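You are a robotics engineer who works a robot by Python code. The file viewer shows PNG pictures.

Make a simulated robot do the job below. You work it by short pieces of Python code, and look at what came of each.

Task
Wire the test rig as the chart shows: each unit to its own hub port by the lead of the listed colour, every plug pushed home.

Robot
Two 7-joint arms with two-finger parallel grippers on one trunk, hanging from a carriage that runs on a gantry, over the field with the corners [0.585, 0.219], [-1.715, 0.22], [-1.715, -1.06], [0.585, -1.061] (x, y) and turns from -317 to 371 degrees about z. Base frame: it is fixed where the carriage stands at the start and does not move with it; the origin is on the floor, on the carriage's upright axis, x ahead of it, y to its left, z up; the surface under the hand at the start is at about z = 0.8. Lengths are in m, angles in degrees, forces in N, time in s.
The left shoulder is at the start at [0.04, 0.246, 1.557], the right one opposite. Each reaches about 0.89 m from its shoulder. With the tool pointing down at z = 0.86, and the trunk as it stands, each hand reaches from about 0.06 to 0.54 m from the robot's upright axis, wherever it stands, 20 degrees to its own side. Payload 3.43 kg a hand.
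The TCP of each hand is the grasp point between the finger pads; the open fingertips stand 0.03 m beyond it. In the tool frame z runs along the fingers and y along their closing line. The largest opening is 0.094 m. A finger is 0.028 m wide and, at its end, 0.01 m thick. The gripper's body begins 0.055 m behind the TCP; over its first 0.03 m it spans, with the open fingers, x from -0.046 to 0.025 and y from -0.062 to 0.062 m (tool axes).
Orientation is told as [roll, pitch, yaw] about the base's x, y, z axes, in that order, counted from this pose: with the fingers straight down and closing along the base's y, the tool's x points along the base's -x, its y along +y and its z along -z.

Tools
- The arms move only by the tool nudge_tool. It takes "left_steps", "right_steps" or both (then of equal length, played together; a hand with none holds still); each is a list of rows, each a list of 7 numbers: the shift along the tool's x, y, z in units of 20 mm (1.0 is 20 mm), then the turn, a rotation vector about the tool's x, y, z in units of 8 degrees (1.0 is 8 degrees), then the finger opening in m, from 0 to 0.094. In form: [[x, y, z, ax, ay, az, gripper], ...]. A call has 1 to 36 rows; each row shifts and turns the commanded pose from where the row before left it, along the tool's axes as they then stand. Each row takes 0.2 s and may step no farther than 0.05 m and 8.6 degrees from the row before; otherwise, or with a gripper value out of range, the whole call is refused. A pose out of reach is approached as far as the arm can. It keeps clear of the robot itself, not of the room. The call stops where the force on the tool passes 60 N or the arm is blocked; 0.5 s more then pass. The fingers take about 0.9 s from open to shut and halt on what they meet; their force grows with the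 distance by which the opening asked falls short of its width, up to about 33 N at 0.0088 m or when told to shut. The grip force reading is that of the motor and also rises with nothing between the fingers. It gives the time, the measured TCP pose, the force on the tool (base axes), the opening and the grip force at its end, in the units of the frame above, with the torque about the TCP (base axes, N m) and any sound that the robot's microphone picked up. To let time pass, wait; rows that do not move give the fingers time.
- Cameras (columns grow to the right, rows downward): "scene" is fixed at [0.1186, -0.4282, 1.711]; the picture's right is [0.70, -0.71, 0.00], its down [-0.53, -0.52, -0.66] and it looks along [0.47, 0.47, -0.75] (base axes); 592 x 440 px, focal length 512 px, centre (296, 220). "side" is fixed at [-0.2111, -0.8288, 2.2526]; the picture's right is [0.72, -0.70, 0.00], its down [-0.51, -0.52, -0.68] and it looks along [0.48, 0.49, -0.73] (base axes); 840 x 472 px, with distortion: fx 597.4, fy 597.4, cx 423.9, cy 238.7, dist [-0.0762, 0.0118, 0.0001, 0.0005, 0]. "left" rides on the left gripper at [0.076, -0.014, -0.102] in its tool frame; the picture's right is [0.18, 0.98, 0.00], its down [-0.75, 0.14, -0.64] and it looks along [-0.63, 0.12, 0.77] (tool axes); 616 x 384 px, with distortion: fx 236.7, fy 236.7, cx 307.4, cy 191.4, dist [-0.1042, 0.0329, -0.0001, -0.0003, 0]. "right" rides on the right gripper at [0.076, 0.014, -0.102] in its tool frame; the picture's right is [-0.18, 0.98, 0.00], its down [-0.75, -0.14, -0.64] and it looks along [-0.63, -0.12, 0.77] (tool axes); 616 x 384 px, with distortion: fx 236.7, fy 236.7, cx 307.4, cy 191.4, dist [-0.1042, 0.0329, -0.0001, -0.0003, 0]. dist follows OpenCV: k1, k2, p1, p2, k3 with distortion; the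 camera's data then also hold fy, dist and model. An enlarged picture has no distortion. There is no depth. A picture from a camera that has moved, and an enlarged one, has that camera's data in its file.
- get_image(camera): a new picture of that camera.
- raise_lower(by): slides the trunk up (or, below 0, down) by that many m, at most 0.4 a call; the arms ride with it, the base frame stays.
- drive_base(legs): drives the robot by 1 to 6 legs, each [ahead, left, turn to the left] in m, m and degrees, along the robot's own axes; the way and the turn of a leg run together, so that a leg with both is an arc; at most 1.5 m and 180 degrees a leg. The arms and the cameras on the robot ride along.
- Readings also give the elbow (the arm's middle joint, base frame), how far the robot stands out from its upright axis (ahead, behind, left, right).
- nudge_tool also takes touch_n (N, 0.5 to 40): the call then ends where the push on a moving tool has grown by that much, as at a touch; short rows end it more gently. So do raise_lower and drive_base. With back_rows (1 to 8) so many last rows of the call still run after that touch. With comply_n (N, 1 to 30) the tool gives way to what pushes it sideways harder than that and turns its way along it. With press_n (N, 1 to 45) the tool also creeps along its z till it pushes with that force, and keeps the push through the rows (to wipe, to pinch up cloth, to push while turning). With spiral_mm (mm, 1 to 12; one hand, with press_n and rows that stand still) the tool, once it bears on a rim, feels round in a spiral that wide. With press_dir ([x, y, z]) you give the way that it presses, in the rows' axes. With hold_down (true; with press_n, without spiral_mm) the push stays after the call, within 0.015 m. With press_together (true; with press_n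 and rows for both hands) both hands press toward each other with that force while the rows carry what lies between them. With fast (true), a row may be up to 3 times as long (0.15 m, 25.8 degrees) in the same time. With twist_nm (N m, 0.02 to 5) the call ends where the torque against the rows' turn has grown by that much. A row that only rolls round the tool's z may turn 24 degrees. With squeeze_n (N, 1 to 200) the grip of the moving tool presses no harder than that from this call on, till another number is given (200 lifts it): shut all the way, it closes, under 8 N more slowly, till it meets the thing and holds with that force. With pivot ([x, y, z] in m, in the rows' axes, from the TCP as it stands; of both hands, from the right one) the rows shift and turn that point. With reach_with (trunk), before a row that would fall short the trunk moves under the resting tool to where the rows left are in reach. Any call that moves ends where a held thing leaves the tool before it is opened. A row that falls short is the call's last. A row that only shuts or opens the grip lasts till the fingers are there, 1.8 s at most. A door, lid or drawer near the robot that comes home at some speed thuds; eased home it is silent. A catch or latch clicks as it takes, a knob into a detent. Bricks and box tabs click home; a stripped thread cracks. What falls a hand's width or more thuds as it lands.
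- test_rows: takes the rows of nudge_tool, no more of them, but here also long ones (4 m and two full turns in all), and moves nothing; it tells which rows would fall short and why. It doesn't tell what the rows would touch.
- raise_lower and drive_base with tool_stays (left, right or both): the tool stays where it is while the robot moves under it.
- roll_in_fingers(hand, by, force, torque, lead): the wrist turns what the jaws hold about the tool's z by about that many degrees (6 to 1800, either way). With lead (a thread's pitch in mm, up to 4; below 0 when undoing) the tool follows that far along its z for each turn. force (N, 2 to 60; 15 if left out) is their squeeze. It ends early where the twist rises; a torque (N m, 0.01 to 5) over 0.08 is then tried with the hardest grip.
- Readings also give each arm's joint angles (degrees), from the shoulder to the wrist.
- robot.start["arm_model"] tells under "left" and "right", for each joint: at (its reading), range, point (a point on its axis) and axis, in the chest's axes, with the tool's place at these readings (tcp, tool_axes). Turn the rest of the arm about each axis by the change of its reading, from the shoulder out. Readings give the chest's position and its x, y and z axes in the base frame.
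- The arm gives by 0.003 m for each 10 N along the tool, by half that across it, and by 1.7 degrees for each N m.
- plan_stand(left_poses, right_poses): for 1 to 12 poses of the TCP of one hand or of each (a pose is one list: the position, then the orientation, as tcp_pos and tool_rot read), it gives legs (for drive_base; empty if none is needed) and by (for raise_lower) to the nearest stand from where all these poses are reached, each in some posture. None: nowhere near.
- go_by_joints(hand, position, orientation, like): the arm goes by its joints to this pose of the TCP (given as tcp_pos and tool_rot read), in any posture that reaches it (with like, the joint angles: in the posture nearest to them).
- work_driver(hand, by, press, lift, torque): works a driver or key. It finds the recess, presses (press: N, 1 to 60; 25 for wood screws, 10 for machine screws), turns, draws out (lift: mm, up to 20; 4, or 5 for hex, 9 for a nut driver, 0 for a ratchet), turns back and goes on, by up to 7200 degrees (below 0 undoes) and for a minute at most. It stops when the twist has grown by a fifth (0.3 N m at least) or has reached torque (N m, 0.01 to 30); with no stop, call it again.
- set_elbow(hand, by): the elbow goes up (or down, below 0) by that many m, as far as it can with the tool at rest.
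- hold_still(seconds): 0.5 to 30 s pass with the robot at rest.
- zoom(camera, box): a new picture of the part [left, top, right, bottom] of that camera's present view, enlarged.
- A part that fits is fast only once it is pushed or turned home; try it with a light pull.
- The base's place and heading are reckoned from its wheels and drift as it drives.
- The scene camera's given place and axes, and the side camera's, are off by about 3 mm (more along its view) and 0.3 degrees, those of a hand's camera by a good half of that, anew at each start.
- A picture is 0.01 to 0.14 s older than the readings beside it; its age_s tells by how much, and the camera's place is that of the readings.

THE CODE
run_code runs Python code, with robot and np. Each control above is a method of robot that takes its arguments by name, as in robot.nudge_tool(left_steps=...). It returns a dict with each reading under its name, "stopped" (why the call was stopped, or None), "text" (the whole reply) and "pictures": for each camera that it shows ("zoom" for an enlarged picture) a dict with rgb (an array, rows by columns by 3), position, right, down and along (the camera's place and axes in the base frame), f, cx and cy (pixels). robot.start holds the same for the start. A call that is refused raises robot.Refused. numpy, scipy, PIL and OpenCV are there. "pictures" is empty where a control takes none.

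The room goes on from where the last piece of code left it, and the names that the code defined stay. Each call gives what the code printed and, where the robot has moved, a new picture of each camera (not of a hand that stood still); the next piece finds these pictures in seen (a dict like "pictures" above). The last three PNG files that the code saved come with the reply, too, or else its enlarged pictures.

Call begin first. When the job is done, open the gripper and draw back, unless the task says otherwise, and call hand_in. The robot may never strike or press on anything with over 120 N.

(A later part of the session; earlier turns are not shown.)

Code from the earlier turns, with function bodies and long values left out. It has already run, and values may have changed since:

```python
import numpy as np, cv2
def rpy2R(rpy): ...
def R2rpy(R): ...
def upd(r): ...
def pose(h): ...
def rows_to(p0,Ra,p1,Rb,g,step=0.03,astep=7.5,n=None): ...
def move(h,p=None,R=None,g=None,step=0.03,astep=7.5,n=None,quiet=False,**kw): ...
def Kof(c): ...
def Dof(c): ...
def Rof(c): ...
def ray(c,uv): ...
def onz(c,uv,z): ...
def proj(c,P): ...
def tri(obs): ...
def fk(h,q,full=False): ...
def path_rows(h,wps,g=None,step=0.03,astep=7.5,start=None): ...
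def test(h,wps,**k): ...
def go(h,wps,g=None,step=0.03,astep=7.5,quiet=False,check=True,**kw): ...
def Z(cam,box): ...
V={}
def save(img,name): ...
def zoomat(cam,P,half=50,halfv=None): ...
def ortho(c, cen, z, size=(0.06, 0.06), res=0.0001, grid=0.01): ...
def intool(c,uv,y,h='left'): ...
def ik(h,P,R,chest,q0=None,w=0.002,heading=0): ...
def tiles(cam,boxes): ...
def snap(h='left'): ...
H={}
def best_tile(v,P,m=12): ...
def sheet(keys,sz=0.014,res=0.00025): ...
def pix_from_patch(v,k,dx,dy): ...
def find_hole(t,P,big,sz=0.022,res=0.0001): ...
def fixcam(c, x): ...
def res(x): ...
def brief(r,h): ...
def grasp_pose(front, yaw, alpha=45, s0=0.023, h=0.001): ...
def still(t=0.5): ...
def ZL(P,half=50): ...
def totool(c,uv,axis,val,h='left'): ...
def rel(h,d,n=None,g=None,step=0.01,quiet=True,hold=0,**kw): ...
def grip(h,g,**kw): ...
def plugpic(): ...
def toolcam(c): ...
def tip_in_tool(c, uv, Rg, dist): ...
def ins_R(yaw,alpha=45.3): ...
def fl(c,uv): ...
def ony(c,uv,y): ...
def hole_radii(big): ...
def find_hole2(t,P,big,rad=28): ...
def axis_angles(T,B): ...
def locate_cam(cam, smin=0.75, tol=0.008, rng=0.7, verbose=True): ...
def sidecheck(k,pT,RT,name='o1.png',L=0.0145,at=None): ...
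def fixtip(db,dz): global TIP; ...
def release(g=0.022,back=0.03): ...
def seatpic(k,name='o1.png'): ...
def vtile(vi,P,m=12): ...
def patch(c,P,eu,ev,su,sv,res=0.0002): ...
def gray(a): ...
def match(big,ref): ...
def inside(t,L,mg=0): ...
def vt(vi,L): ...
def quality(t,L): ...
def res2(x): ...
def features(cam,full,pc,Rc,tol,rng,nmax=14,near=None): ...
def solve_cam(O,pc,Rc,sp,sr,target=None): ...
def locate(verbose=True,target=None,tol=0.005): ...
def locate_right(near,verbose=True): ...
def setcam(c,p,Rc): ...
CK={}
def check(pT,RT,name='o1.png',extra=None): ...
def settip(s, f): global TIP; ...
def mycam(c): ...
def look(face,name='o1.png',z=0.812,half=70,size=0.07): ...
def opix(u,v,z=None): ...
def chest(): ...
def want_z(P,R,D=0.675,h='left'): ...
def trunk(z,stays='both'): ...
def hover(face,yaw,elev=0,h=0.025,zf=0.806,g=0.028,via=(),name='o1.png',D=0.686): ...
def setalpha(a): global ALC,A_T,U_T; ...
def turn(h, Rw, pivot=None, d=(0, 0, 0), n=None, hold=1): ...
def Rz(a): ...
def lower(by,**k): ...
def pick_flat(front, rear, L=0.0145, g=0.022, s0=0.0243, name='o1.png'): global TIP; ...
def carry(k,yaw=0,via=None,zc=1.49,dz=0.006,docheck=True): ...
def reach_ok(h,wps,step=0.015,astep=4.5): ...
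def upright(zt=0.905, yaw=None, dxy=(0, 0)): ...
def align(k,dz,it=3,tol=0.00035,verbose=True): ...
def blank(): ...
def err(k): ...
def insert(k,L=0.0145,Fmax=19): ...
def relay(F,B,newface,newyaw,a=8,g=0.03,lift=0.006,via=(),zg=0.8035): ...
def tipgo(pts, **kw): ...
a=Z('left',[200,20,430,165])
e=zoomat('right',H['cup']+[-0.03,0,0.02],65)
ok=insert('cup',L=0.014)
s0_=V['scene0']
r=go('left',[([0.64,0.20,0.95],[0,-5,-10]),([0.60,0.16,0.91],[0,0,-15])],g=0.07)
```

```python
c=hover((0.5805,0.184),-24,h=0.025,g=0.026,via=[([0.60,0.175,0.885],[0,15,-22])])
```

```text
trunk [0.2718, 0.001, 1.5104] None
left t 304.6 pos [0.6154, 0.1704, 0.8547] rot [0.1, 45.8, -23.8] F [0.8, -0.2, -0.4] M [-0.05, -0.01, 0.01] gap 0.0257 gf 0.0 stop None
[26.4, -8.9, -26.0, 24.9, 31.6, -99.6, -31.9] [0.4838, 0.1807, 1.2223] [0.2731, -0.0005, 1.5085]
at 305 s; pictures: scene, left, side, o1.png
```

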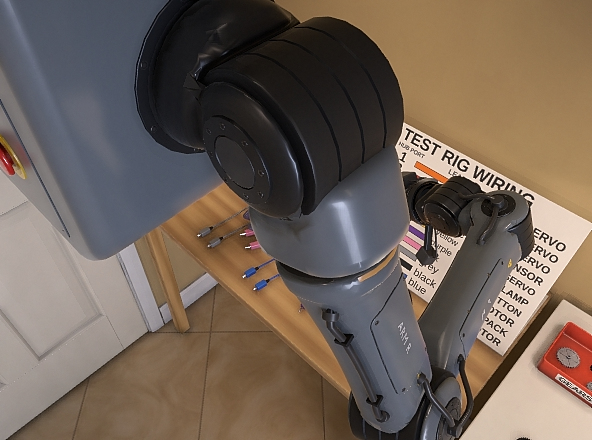

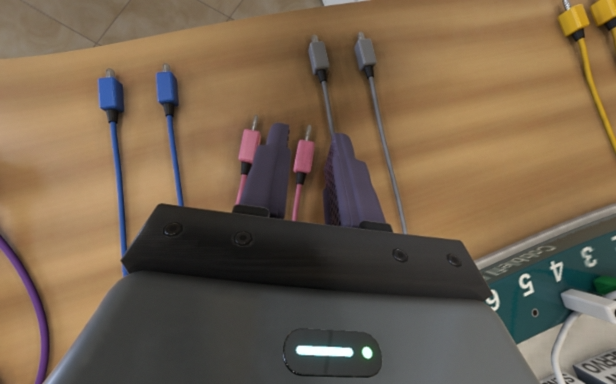

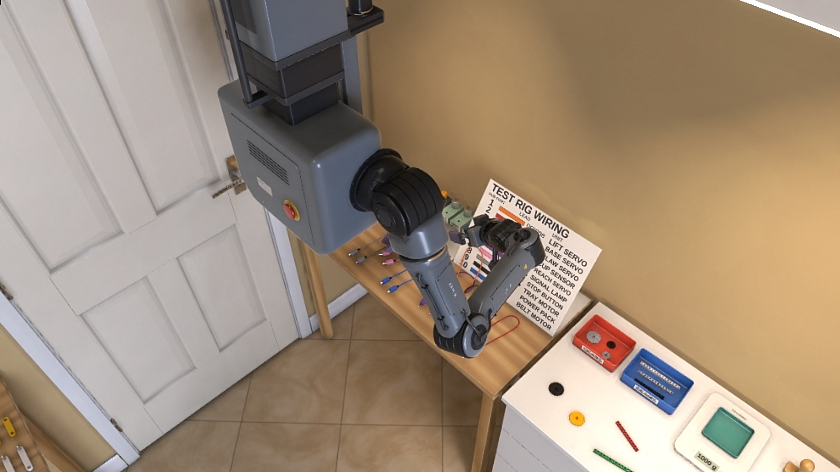

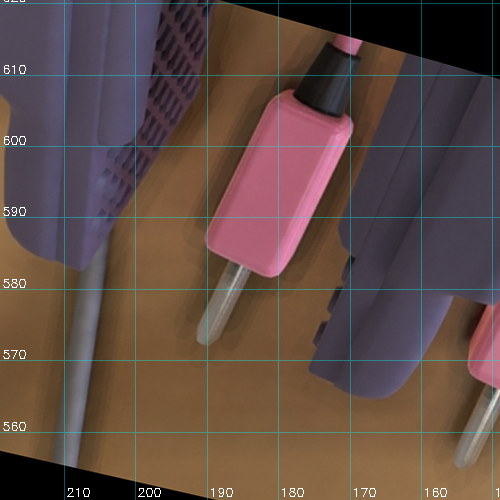

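```python
r=pick_flat((240,263),(313,108),g=0.021,L=0.014)
lower(0.04)
upright(0.92,0,(0.02,0.02))
carry(7,zc=1.52)
```

```text
len 24.0 yaw -25.2
touch True corner [0.6048 0.1757 0.8019] [0.7, -0.2, -0.6]
left t 310.9 pos [0.6185, 0.1692, 0.8332] rot [0.1, 45.5, -25.2] F [-0.4, 1.1, 0.7] M [0.01, -0.02, -0.02] gap 0.0108 gf 33.3 stop None
alpha 45.5
left t 317.9 pos [0.6374, 0.19, 0.9198] rot [0.0, -44.5, -0.4] F [0.3, 0.1, -0.4] M [0.0, -0.02, 0.01] gap 0.0107 gf 33.7 stop None
left t 324.2 pos [0.7322, 0.2465, 0.8923] rot [0.2, -44.5, 0.1] F [-0.1, 0.0, -0.7] M [0.0, 0.0, -0.03] gap 0.0107 gf 33.5 stop None
[-11.4, -4.0, 4.5, 80.3, -1.4, -24.3, -5.2] [0.2745, 0.2247, 1.19]
  err [ 0.31 -1.08  3.25] 10
  err [ 0.55 -0.08 -0.47] 10
  right marks 14 res 0.5 [-3.7 -2.4 -0.8]
at 326 s; pictures: scene, right, left, side, o1.png
```

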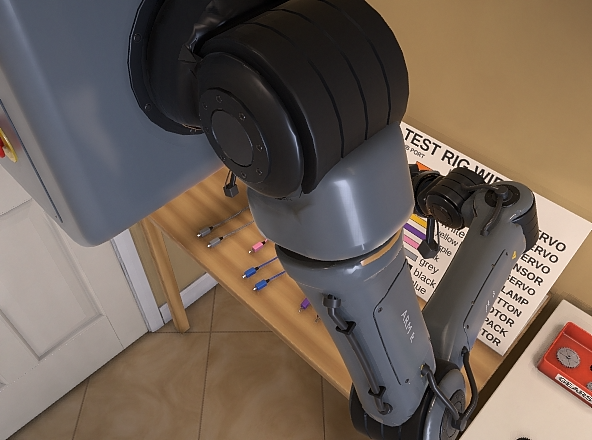

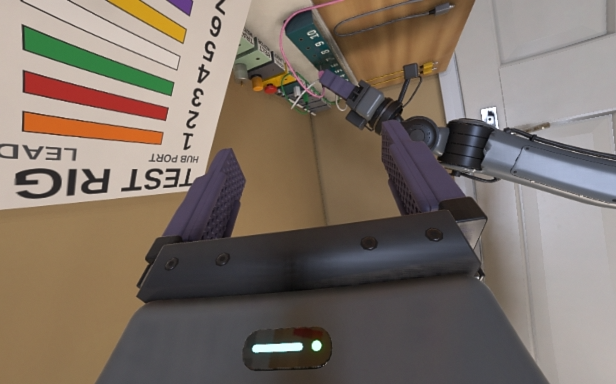

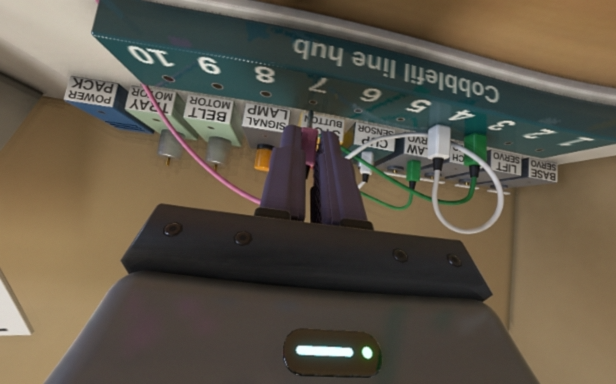

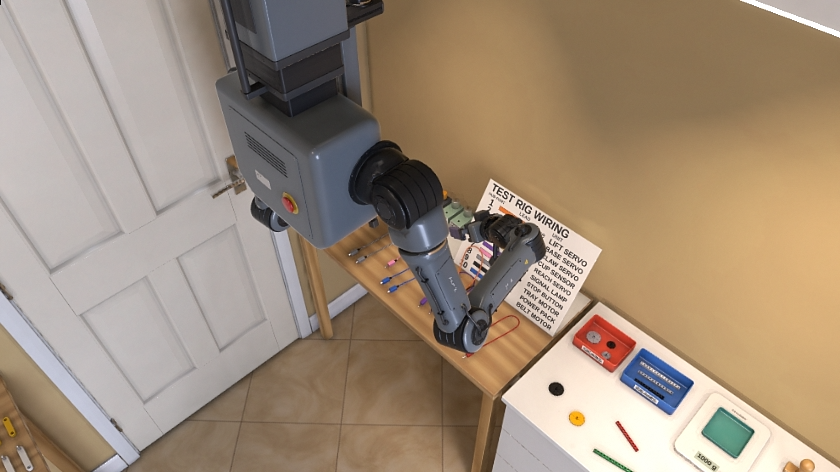

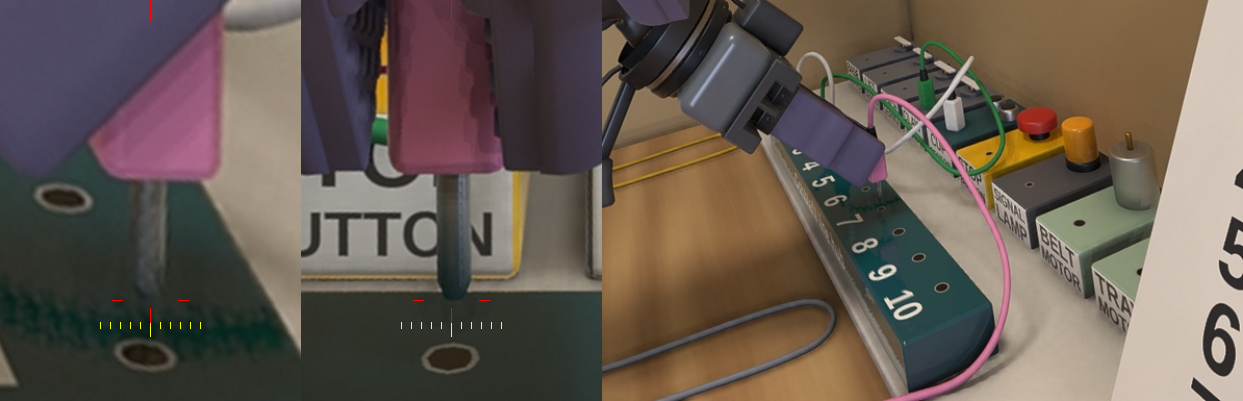

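```python
settip((148,299),(454,300))
ok=insert(7,L=0.014);print(ok)
if ok:
    release(0.02);seatpic(7)
    r=go('left',[(pose('left')[0]+[-0.02,0,0.04],[0,-40,0]),([0.60,0.16,0.91],[0,0,-15])],g=0.06,touch_n=8);still()
    c=look((0.59,0.14),name='o2.png',half=100,size=0.12)
```

```text
tip change [-0.3 -0.3  0.2] miss 0.11 TIP [ 0.0194 -0.0005  0.0535]
[[0.1, -0.4, 4.0], [-0.7, -0.4, 2.5, -0.4], [-0.0, 0.3, 0.6, 0.5], [-0.1, 0.1, -0.6, -0.3], [-0.0, 0.1, -2.4, 0.0], [0.3, -0.1, -3.2, 1.9]]
7.6mm/2N 9.5mm/8N 13.7mm/7N 14.4mm/11N 14.4mm/15N 14.4mm/19N 14.5mm/23N end [  0.4  -0.2 -14.5] [-3.9, -1.3, 23.1] []
True
left t 358.7 pos [0.602, 0.1567, 0.9093] rot [0.1, 0.0, -14.8] F [0.6, -0.5, 0.9] M [0.01, 0.0, 0.03] gap 0.0595 gf 0.0 stop None
at 359 s; pictures: scene, left, side, o1.png, o2.png
```

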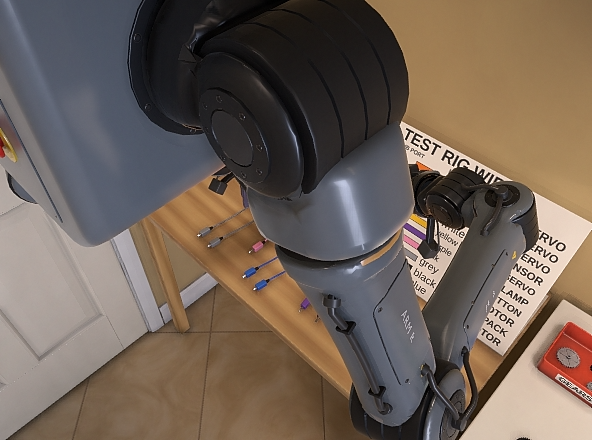

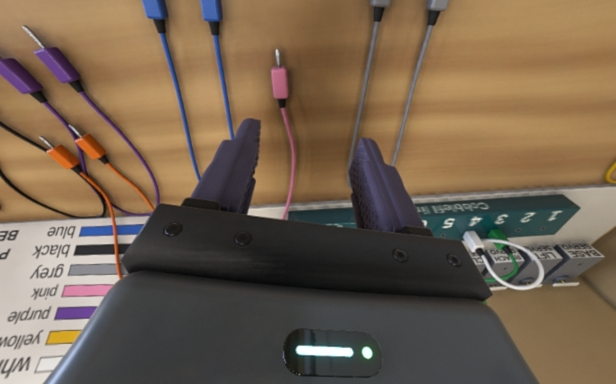

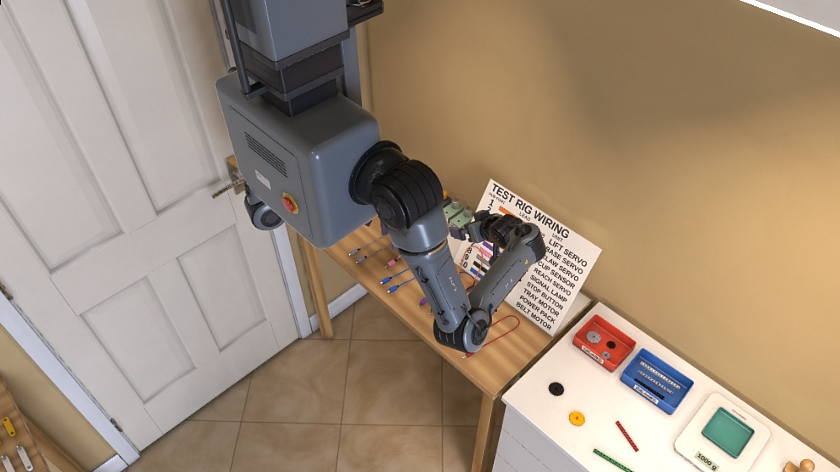

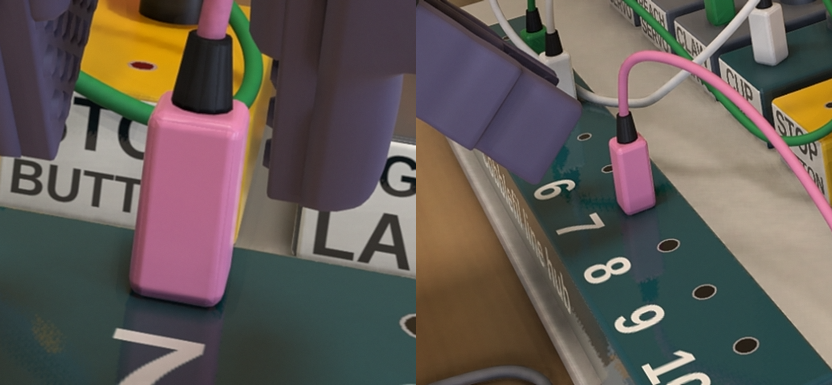

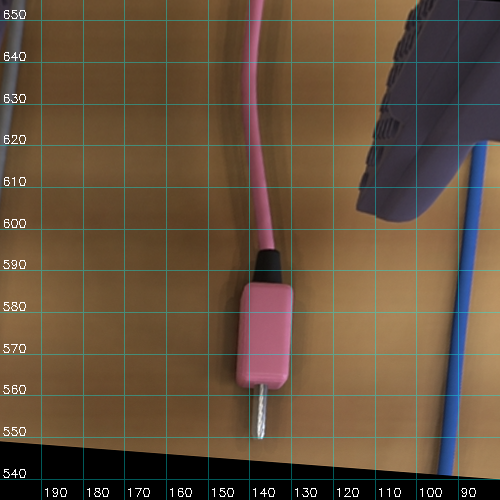

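```python
def autofit(yaw0,rng=0.006,W=0.0124,name='o2.png'):
    c,cen,z,size=CK['o'];res=size/500
    im=ortho(c,cen,z,(size,size),res,0);lab=cv2.GaussianBlur(cv2.cvtColor(im,cv2.COLOR_RGB2LAB).astype('f4')*[0.6,1.5,1.5],(0,0),1.5).astype('f4')
    gx=cv2.Sobel(lab,cv2.CV_32F,1,0)/8;gy=cv2.Sobel(lab,cv2.CV_32F,0,1)/8
    best=(-1,);n=int(rng/res);cu,cv_=250,250+0.005/res
    for yaw in yaw0+np.arange(-12,12.1,1.0):
        b=np.array([-np.sin(np.radians(yaw)),-np.cos(np.radians(yaw))]);l=np.array([-b[1],b[0]])
        El=np.minimum(np.linalg.norm(gx*l[0]+gy*l[1],axis=2),5);Eb=np.minimum(np.linalg.norm(gx*b[0]+gy*b[1],axis=2),5)
        def acc(E,pts):
            A=0
            for s_,t_ in pts:
                u,v=np.round(np.array([cu,cv_])+(b*s_+l*t_)/res).astype(int);A=A+E[v-n:v+n+1,u-n:u+n+1]
            return A/len(pts)
        ss=np.arange(0.003,0.0215,0.001)
        a1=acc(El,[(s_,W/2) for s_ in ss]);a2=acc(El,[(s_,-W/2) for s_ in ss]);a3=acc(Eb,[(0,t_) for t_ in np.arange(-0.0045,0.0046,0.0005)])
        a4=acc(Eb,[(0.0245,t_) for t_ in np.arange(-0.003,0.0031,0.0005)])
        a4=cv2.dilate(a4.astype('f4'),np.ones((9,9)))
        A=a1+a2+a3+0.5*a4+np.minimum(np.minimum(a1,a2),a3);i,j=np.unravel_index(A.argmax(),A.shape)
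        if A[i,j]>best[0]: best=(A[i,j],yaw,np.array([cu+j-n,cv_+i-n]),b,l,(a1[i,j],a2[i,j],a3[i,j],a4[i,j]))
    sc_,yaw,F,b,l,parts=best;B=F+b*0.024/res
    cv2.polylines(im,[np.int32([F+l*W/2/res,B+l*W/2/res,B-l*W/2/res,F-l*W/2/res])],True,(0,255,255),1);V['fit']=cv2.resize(im,(385,385));save(V['fit'],name)
    print('fit',np.round(parts,1),'yaw',yaw,opix(*F))
    if min(parts[:3])<1.8: raise RuntimeError('weak fit')
    return tuple(F),tuple(B)
def autopick(face,yaw,L=0.014,via=(),g=0.021,elev=0):
    hover(face,yaw,elev=elev,h=0.025,g=0.028,via=via)
    F,B=autofit(yaw,name='o1.png');r=pick_flat(F,B,g=g,L=L)
    if not 0.009<r['left_finger_gap']<0.0135: raise RuntimeError('bad grip')
    lower(0.04);still();save(np.hstack([V['fit'],V['p0im'],plugpic()['rgb'][::-1,::-1][:,150:-150]]),'o1.png')
autopick((0.5645,0.137),-3.5,via=[([0.59,0.14,0.885],[0,15,-5])])
upright(0.94,0,(0.04,0.03))
d=zoomat('right',[0.75,0.22,0.86],110);save(d['rgb'][::-1,::-1],'o2.png')
```

```text
left t 361.6 pos [0.5999, 0.1365, 0.8542] rot [0.0, 45.3, -3.6] F [-0.2, 0.0, -0.2] M [-0.01, 0.01, 0.0] gap 0.0279 gf 0.2 stop None
[24.9, -9.7, -7.6, 25.5, 12.0, -96.5, -2.8] [0.4802, 0.1847, 1.2407] [0.2721, -0.0002, 1.5266]
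fit [5. 5. 5. 5.] yaw -4.5 [0.5656 0.1369 0.812 ]
len 24.0 yaw -4.5
touch True corner [0.589  0.1365 0.8025] [0.5, -0.7, 0.8]
left t 368.0 pos [0.6029, 0.1349, 0.8322] rot [-0.2, 45.2, -3.6] F [-1.0, -0.4, -0.5] M [0.0, 0.02, 0.03] gap 0.0109 gf 33.0 stop None
alpha 45.2
left t 374.8 pos [0.6433, 0.1642, 0.9416] rot [0.2, -44.6, -0.4] F [-0.4, -0.5, -0.3] M [-0.02, 0.01, 0.02] gap 0.0109 gf 32.9 stop None
at 375 s; pictures: scene, right, left, side, o1.png, o2.png
```

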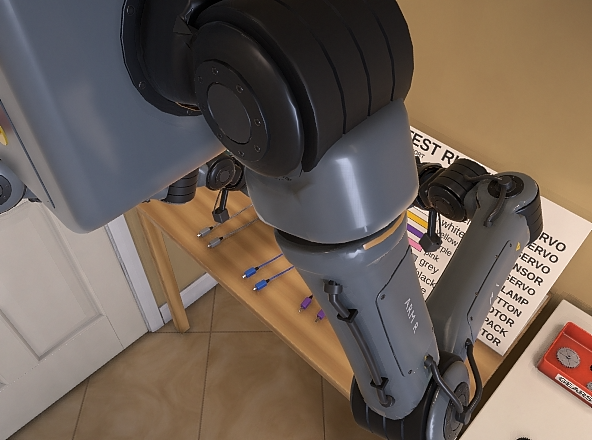

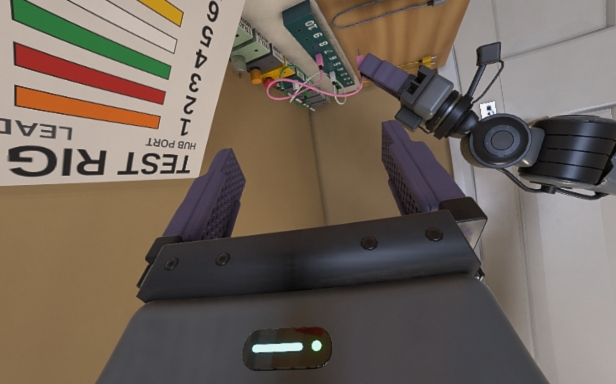

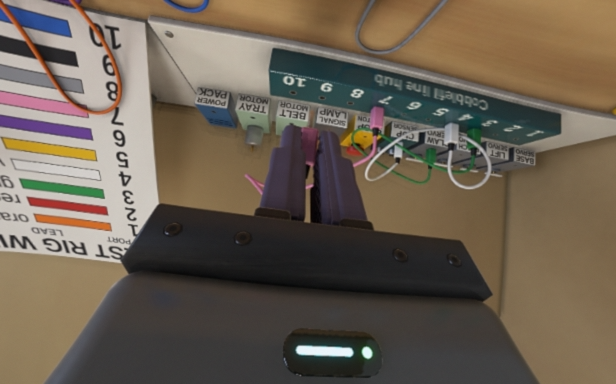

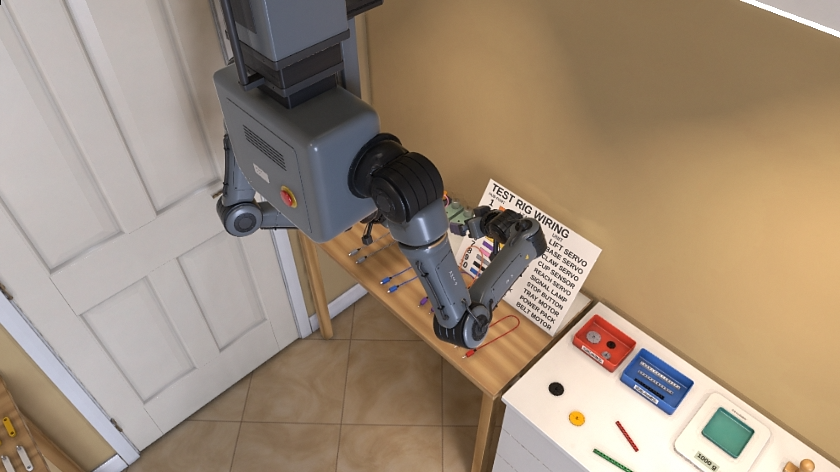

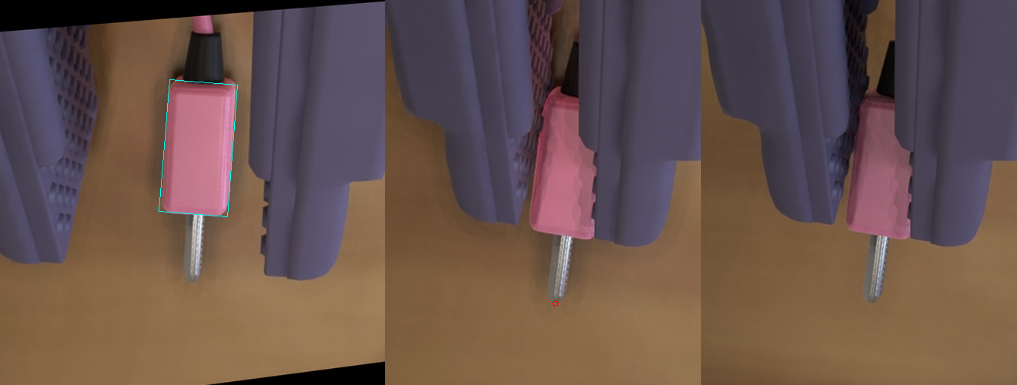

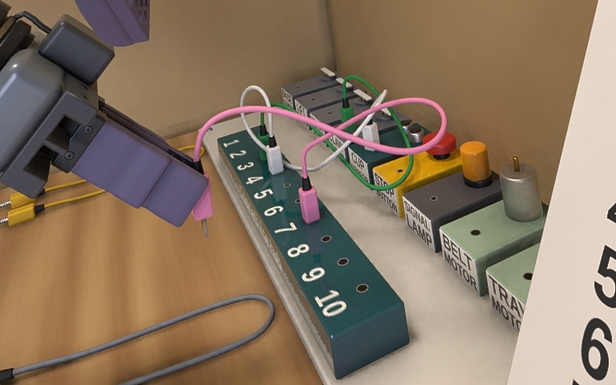

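```python
trunk(1.52)
r=tipgo([([0.70,0.27,0.93],0),([0.79,0.31,0.935],0),([0.845,0.275,0.92],5),(H['stop']+[0,0,0.05],8)]);print(r['left_joint angles'])
still();pT,RT,ks=locate();check(pT,RT)
```

```text
trunk [0.2724, -0.0004, 1.5195] None
left t 389.4 pos [0.8208, 0.2629, 0.9324] rot [-0.3, -44.8, 8.0] F [0.0, -0.3, 0.2] M [0.01, -0.05, -0.02] gap 0.0109 gf 33.1 stop None
[0.7, 4.4, -7.6, 76.2, 8.8, -32.7, 9.4]
  marks ['stop', 'lamp', 'Lclaw', 'reach', 'Lreach'] res 0.5 shift [-1.2 -1.2  1. ]
  right marks 14 res 0.7 [-2.5 -2.9 -1.2]
at 390 s; pictures: scene, left, side, o1.png
```

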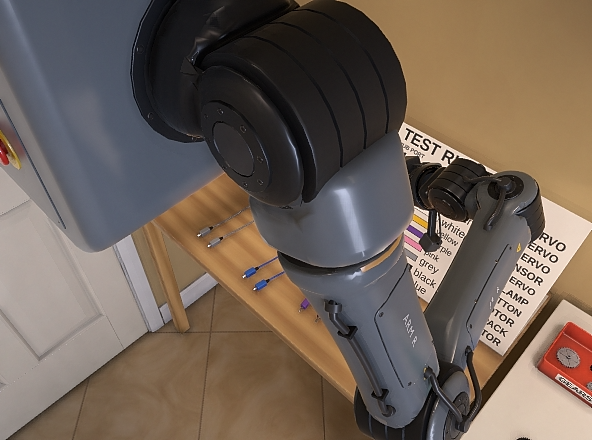

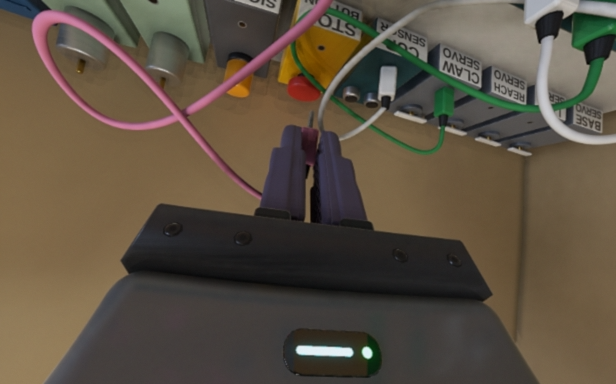

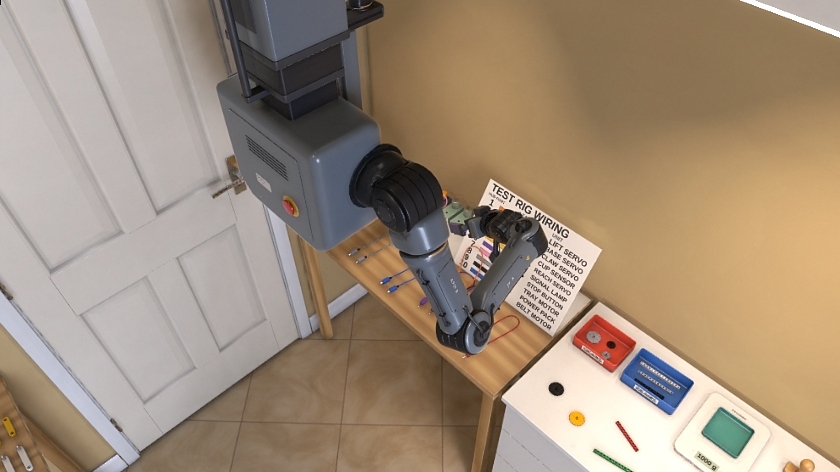

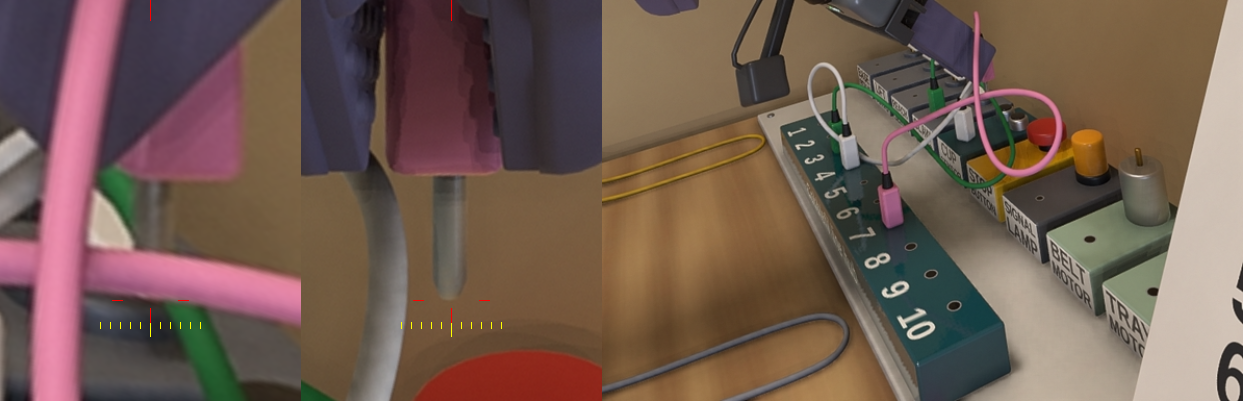

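```python
settip((153,299),(450,300))
def near(k,name='o1.png'):
    a=Z('left',[200,20,430,165]);e=zoomat('right',H[k]+[-0.02,0,0.02],55)
    save(np.hstack([a['rgb'][::-1,::-1],e['rgb'][::-1,::-1]]),name)
r=tipgo([(H['stop']+[0,-0.018,0.045],10),(H['stop']+[0,-0.018,0.016],10),(H['stop']+[0,0,0.014],10),(H['stop']+[0,0,0.007],10)],step=0.008)
pT,RT=align('stop',0.005,it=1,tol=0.0007);near('stop')
```

```text
tip change [ 0.3  0.2 -0.1] miss 0.19 TIP [ 0.0193 -0.0001  0.054 ]
left t 393.4 pos [0.8231, 0.262, 0.892] rot [0.2, -44.7, 10.2] F [0.2, -0.6, 0.6] M [0.04, 0.01, 0.01] gap 0.0109 gf 33.0 stop None
  err [0.73 0.52 2.56] 9
  err [ 0.73  0.41 -0.44] 9
at 395 s; pictures: scene, left, side, o1.png
```

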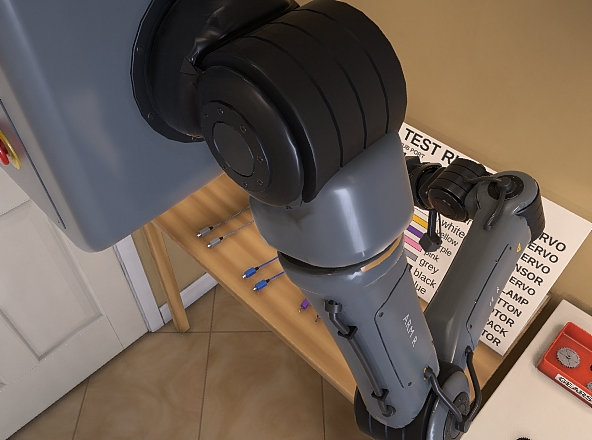

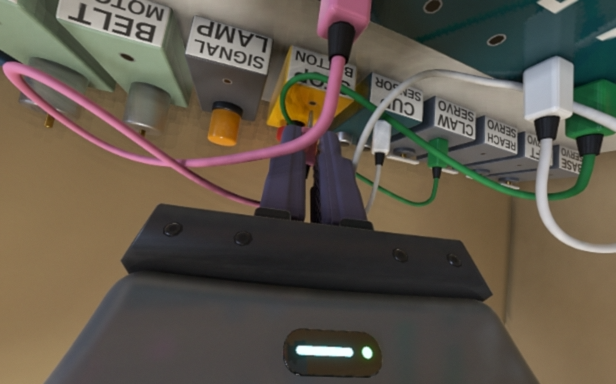

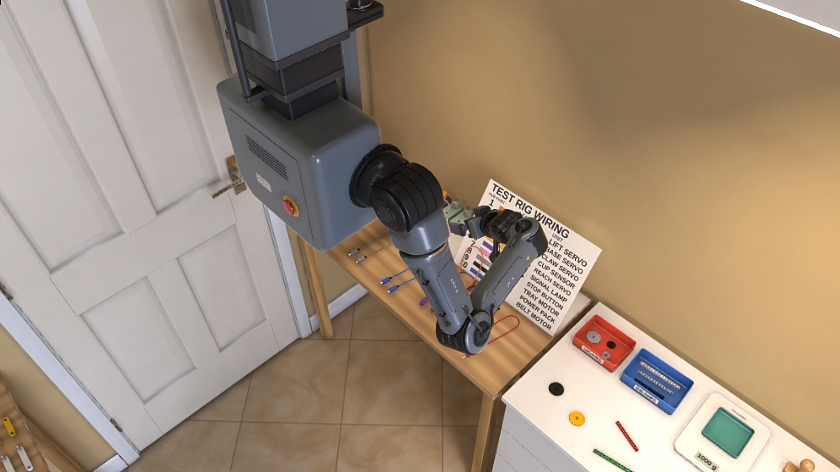

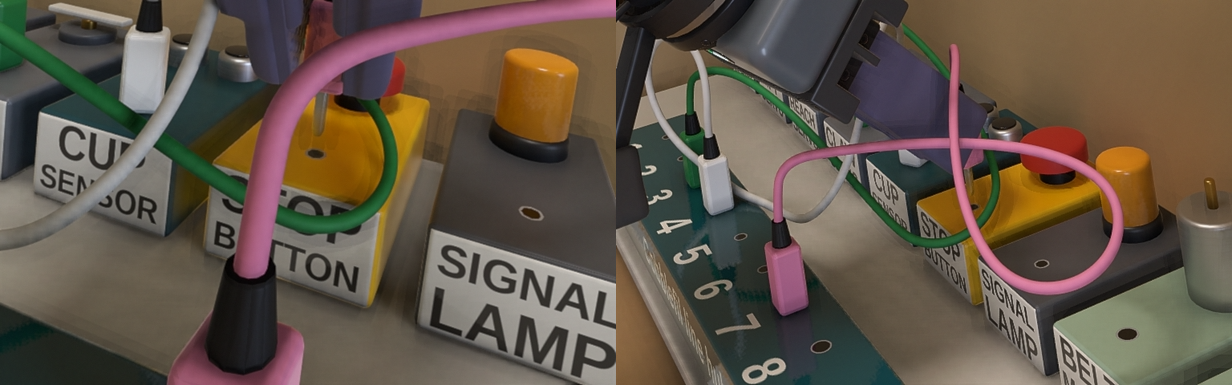

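```python
ok=insert('stop',L=0.014);print(ok)
if ok:
    release(0.02);seatpic('stop')
    r=go('left',[(pose('left')[0]+[-0.005,0,0.08],[0,-45,10]),([0.76,0.26,1.0],[0,-10,0])],g=0.02,touch_n=8);grip('left',0.09);still()
    c=mycam(Z('left',[110,0,510,220]));save(c['rgb'][::-1,::-1],'o2.png')
else: near('stop')
```

```text
left t 402.9 pos [0.8233, 0.2616, 0.882] rot [0.1, -44.4, 10.2] F [-1.4, -0.3, 0.4] M [0.02, 0.0, -0.01] gap 0.0109 gf 33.6 stop stopped in row 3 (left hand): the force on the tool changed by as much as was asked; the commanded pose now lies on the row's line, as far along as the tool got
   >> stopped in row 3 (left hand): the force on the tool changed by as much as was asked; the commanded pose now lies on the row's line, as far along as the tool got
[[-0.0, -0.3, 4.5], [-0.7, 0.4, 3.5, -0.5], [0.2, -0.7, 0.7, -1.0], [-0.3, 0.1, -1.2, 0.4], [0.4, 0.0, -2.5, 0.2], [0.4, 0.0, -3.8, 2.7]]
7.2mm/3N 9.4mm/8N 12.2mm/8N 14.5mm/9N 14.5mm/11N 14.5mm/17N 14.6mm/23N end [  1.    0.2 -14.6] [-7.5, -1.1, 23.0] []
True
left t 427.5 pos [0.7609, 0.2622, 1.0015] rot [-0.3, -9.9, -0.2] F [0.8, -0.3, -0.8] M [0.0, -0.01, 0.0] gap 0.02 gf 0.0 stop None
left t 428.9 pos [0.7606, 0.2619, 1.0015] rot [-0.3, -9.9, -0.2] F [-0.2, 0.1, -0.5] M [0.02, 0.01, 0.0] gap 0.0899 gf 0.0 stop None
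at 429 s; pictures: scene, left, side, o1.png, o2.png
```

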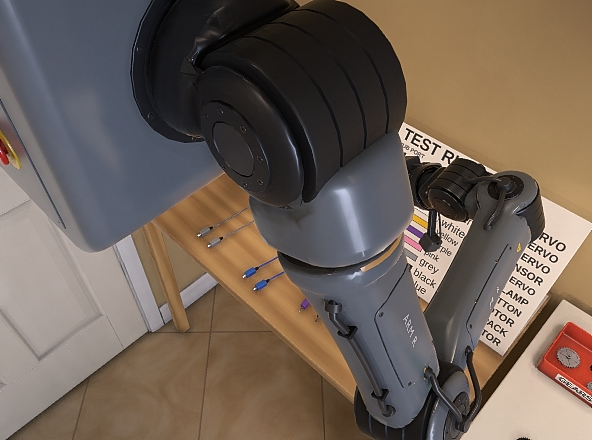

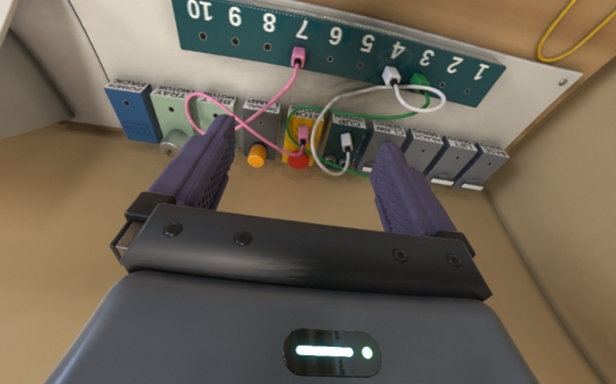

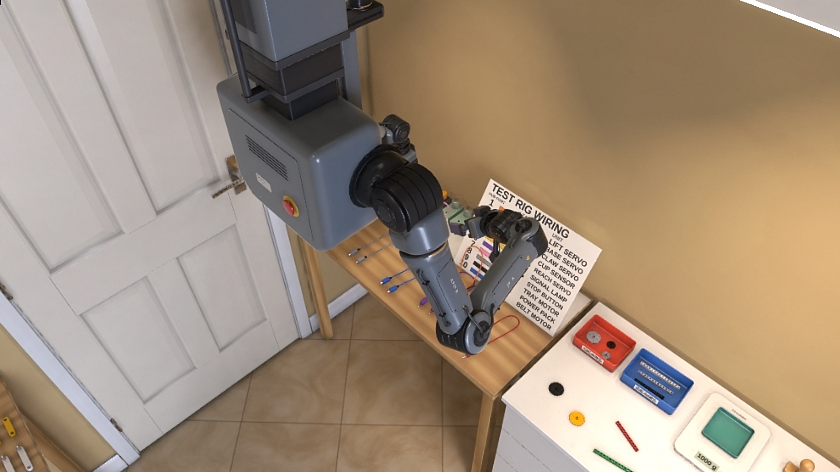

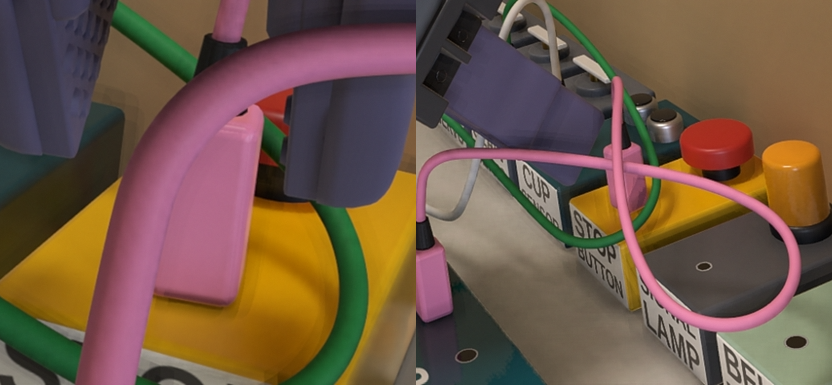

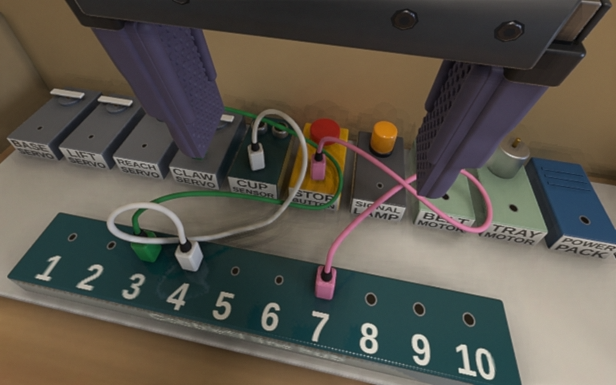

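```python
r=go('left',[([0.62,0.36,0.98],[0,-5,0]),([0.52,0.49,0.91],[0,5,0])],g=0.07);still();print(r['left_joint angles'],r['left_elbow'])
c=look((0.51,0.52),half=100,size=0.12)
```

```text
left t 432.3 pos [0.5205, 0.49, 0.9098] rot [-0.1, 5.2, 0.0] F [1.3, -0.1, -0.1] M [-0.02, 0.04, -0.03] gap 0.0698 gf 0.1 stop None
[-9.4, -2.2, 44.8, 90.2, -18.1, -85.4, -27.0] [0.277, 0.2547, 1.1821]
at 433 s; pictures: scene, left, side, o1.png
```

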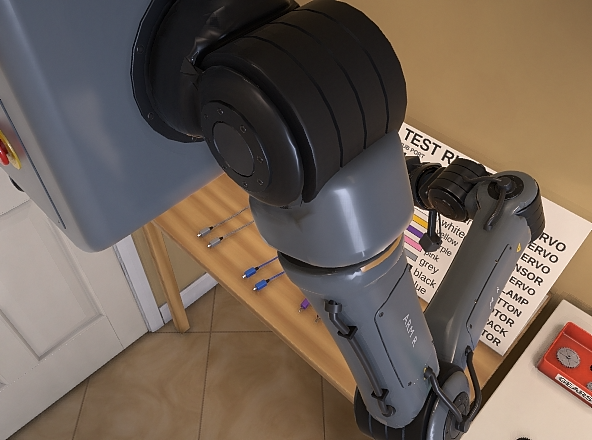

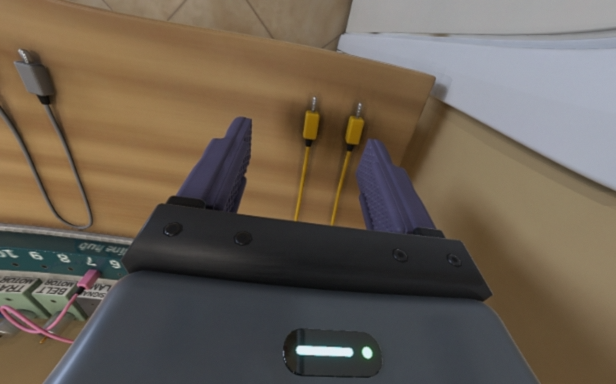

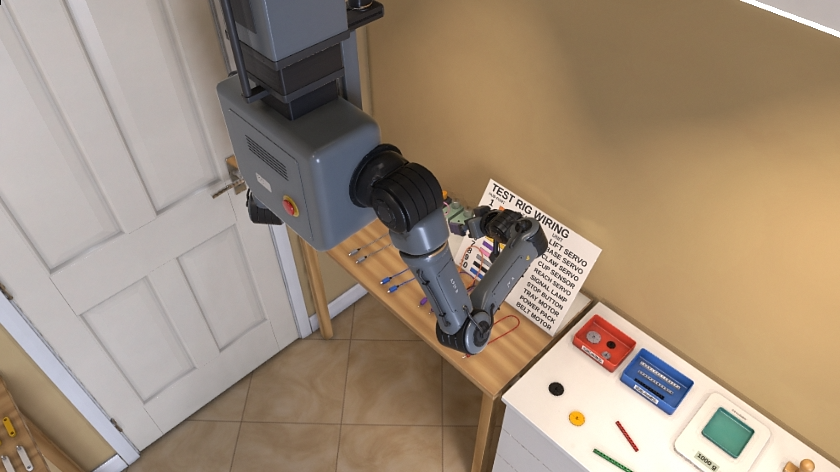

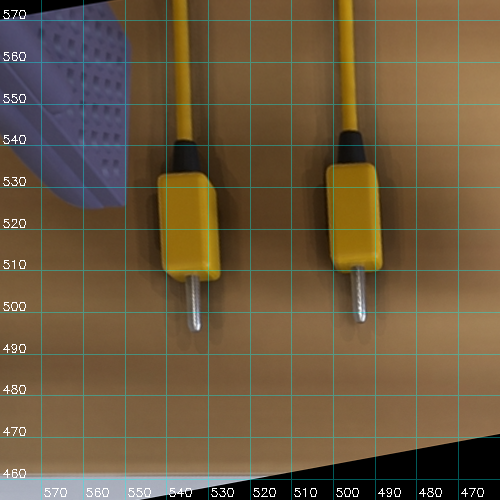

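```python
autopick((0.5125,0.4945),3,via=[([0.535,0.495,0.885],[0,20,3])])
import shutil;shutil.copy('o1.png','o2.png')
upright(0.92,0,(0.04,-0.04))
trunk(1.52)
r=tipgo([([0.67,0.31,0.88],0),(H[5]+[0,0,0.04],0),(H[5]+[0,0,0.008],0)])
pT,RT=align(5,0.005,it=1,tol=0.0007);check(pT,RT)
```

```text
trunk [0.2718, 0.0004, 1.5046] None
left t 436.3 pos [0.5492, 0.498, 0.8549] rot [0.2, 45.3, 3.3] F [0.0, 0.4, -0.3] M [-0.02, -0.01, 0.01] gap 0.0284 gf 0.1 stop None
[17.6, 20.3, 14.8, 33.0, -15.5, -98.8, -7.0] [0.4351, 0.3695, 1.2142] [0.2716, -0.0006, 1.5035]
fit [5. 5. 5. 5.] yaw 1.0 [0.5129 0.4952 0.812 ]
len 24.0 yaw 1.0
touch True corner [0.5377 0.4965 0.8021] [-0.4, 0.0, -0.3]
left t 442.4 pos [0.5505, 0.4956, 0.8324] rot [0.2, 45.3, 1.1] F [0.4, 0.8, -0.1] M [-0.01, 0.0, 0.0] gap 0.0109 gf 33.0 stop None
alpha 45.3
left t 449.2 pos [0.5904, 0.4577, 0.9214] rot [-0.3, -44.6, 0.4] F [-0.4, 1.5, 0.4] M [0.02, 0.01, 0.0] gap 0.0109 gf 32.9 stop None
left t 461.4 pos [0.7314, 0.31, 0.8902] rot [0.2, -44.8, -0.2] F [-0.5, -0.7, 0.1] M [0.02, -0.03, 0.02] gap 0.0109 gf 32.8 stop None
  err [-0.43 -1.35  1.79] 10
  err [ 0.25 -0.63 -0.22] 10
  right marks 14 res 1.1 [-3.7 -3.  -2. ]
at 463 s; pictures: scene, right, left, side, o2.png, o1.png
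```

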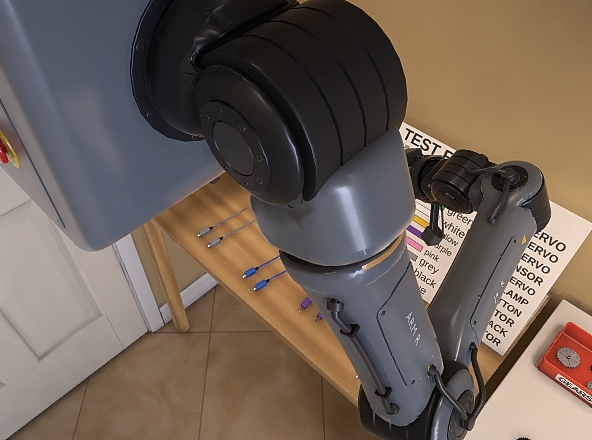

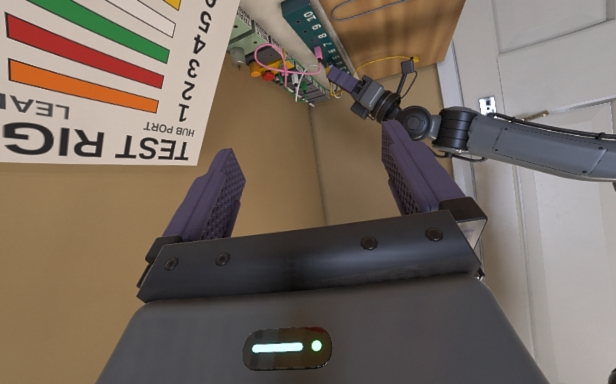

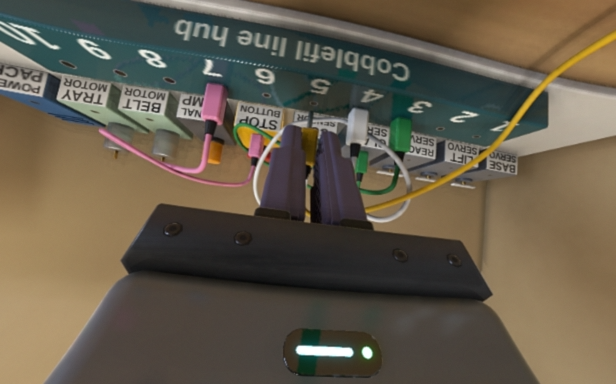

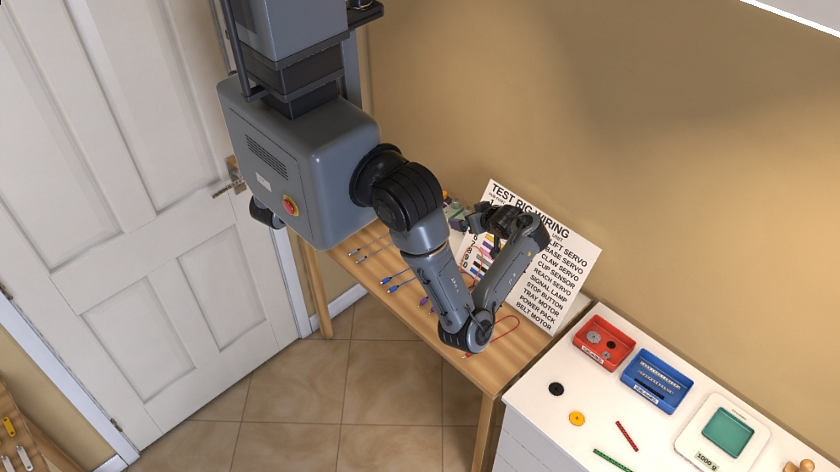

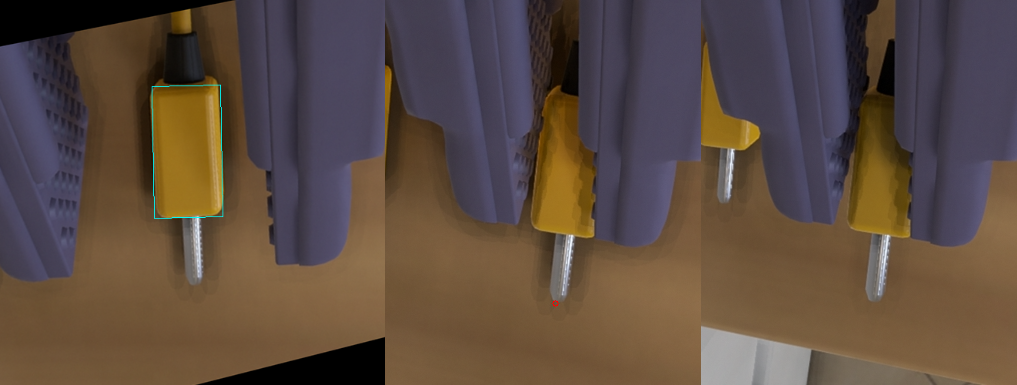

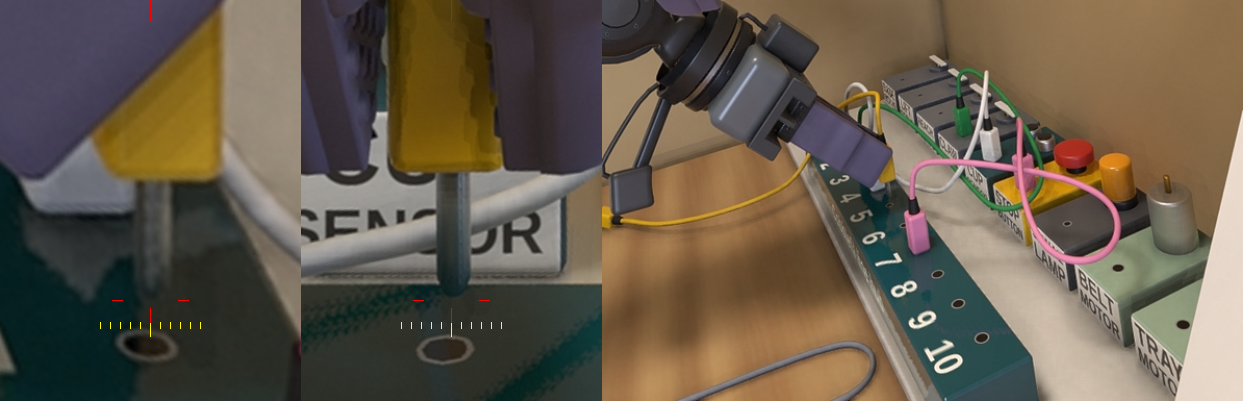

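```python
settip((153,299),(454,297))
ok=insert(5,L=0.014);print(ok)
if ok:
    release(0.02);seatpic(5)
    r=go('left',[(pose('left')[0]+[-0.04,-0.01,0.04],[0,-40,0]),([0.58,0.40,0.96],[0,-10,0]),([0.53,0.49,0.91],[0,5,0])],g=0.02,touch_n=8);grip('left',0.07);still()
    c=look((0.53,0.51),name='o2.png',half=100,size=0.12)
else: near(5)
```

```text
tip change [ 0.2 -0.3  0.2] miss 0.04 TIP [ 0.0191 -0.0005  0.0538]
[[-0.2, -0.2, 3.9], [-0.2, -0.1, 3.0, 0.9], [-0.2, -0.1, 2.0, 0.1], [-0.4, -0.1, -0.4, 0.3], [0.0, 0.4, -2.2, -1.0], [0.2, -0.1, -4.0, 2.2]]
7.6mm/3N 9.3mm/8N 13.7mm/8N 14.5mm/11N 14.5mm/14N 14.6mm/21N end [  0.8  -0.2 -14.6] [-5.6, -2.5, 20.6] []
True
left t 501.3 pos [0.5295, 0.4901, 0.9122] rot [0.3, 4.9, 0.0] F [-0.7, -0.3, 0.0] M [-0.02, -0.02, 0.0] gap 0.0199 gf 0.1 stop None
left t 502.5 pos [0.5293, 0.4903, 0.9122] rot [0.3, 4.9, 0.0] F [0.1, -0.3, 0.0] M [-0.01, 0.0, 0.01] gap 0.0695 gf 0.0 stop None
at 503 s; pictures: scene, left, side, o1.png, o2.png
```

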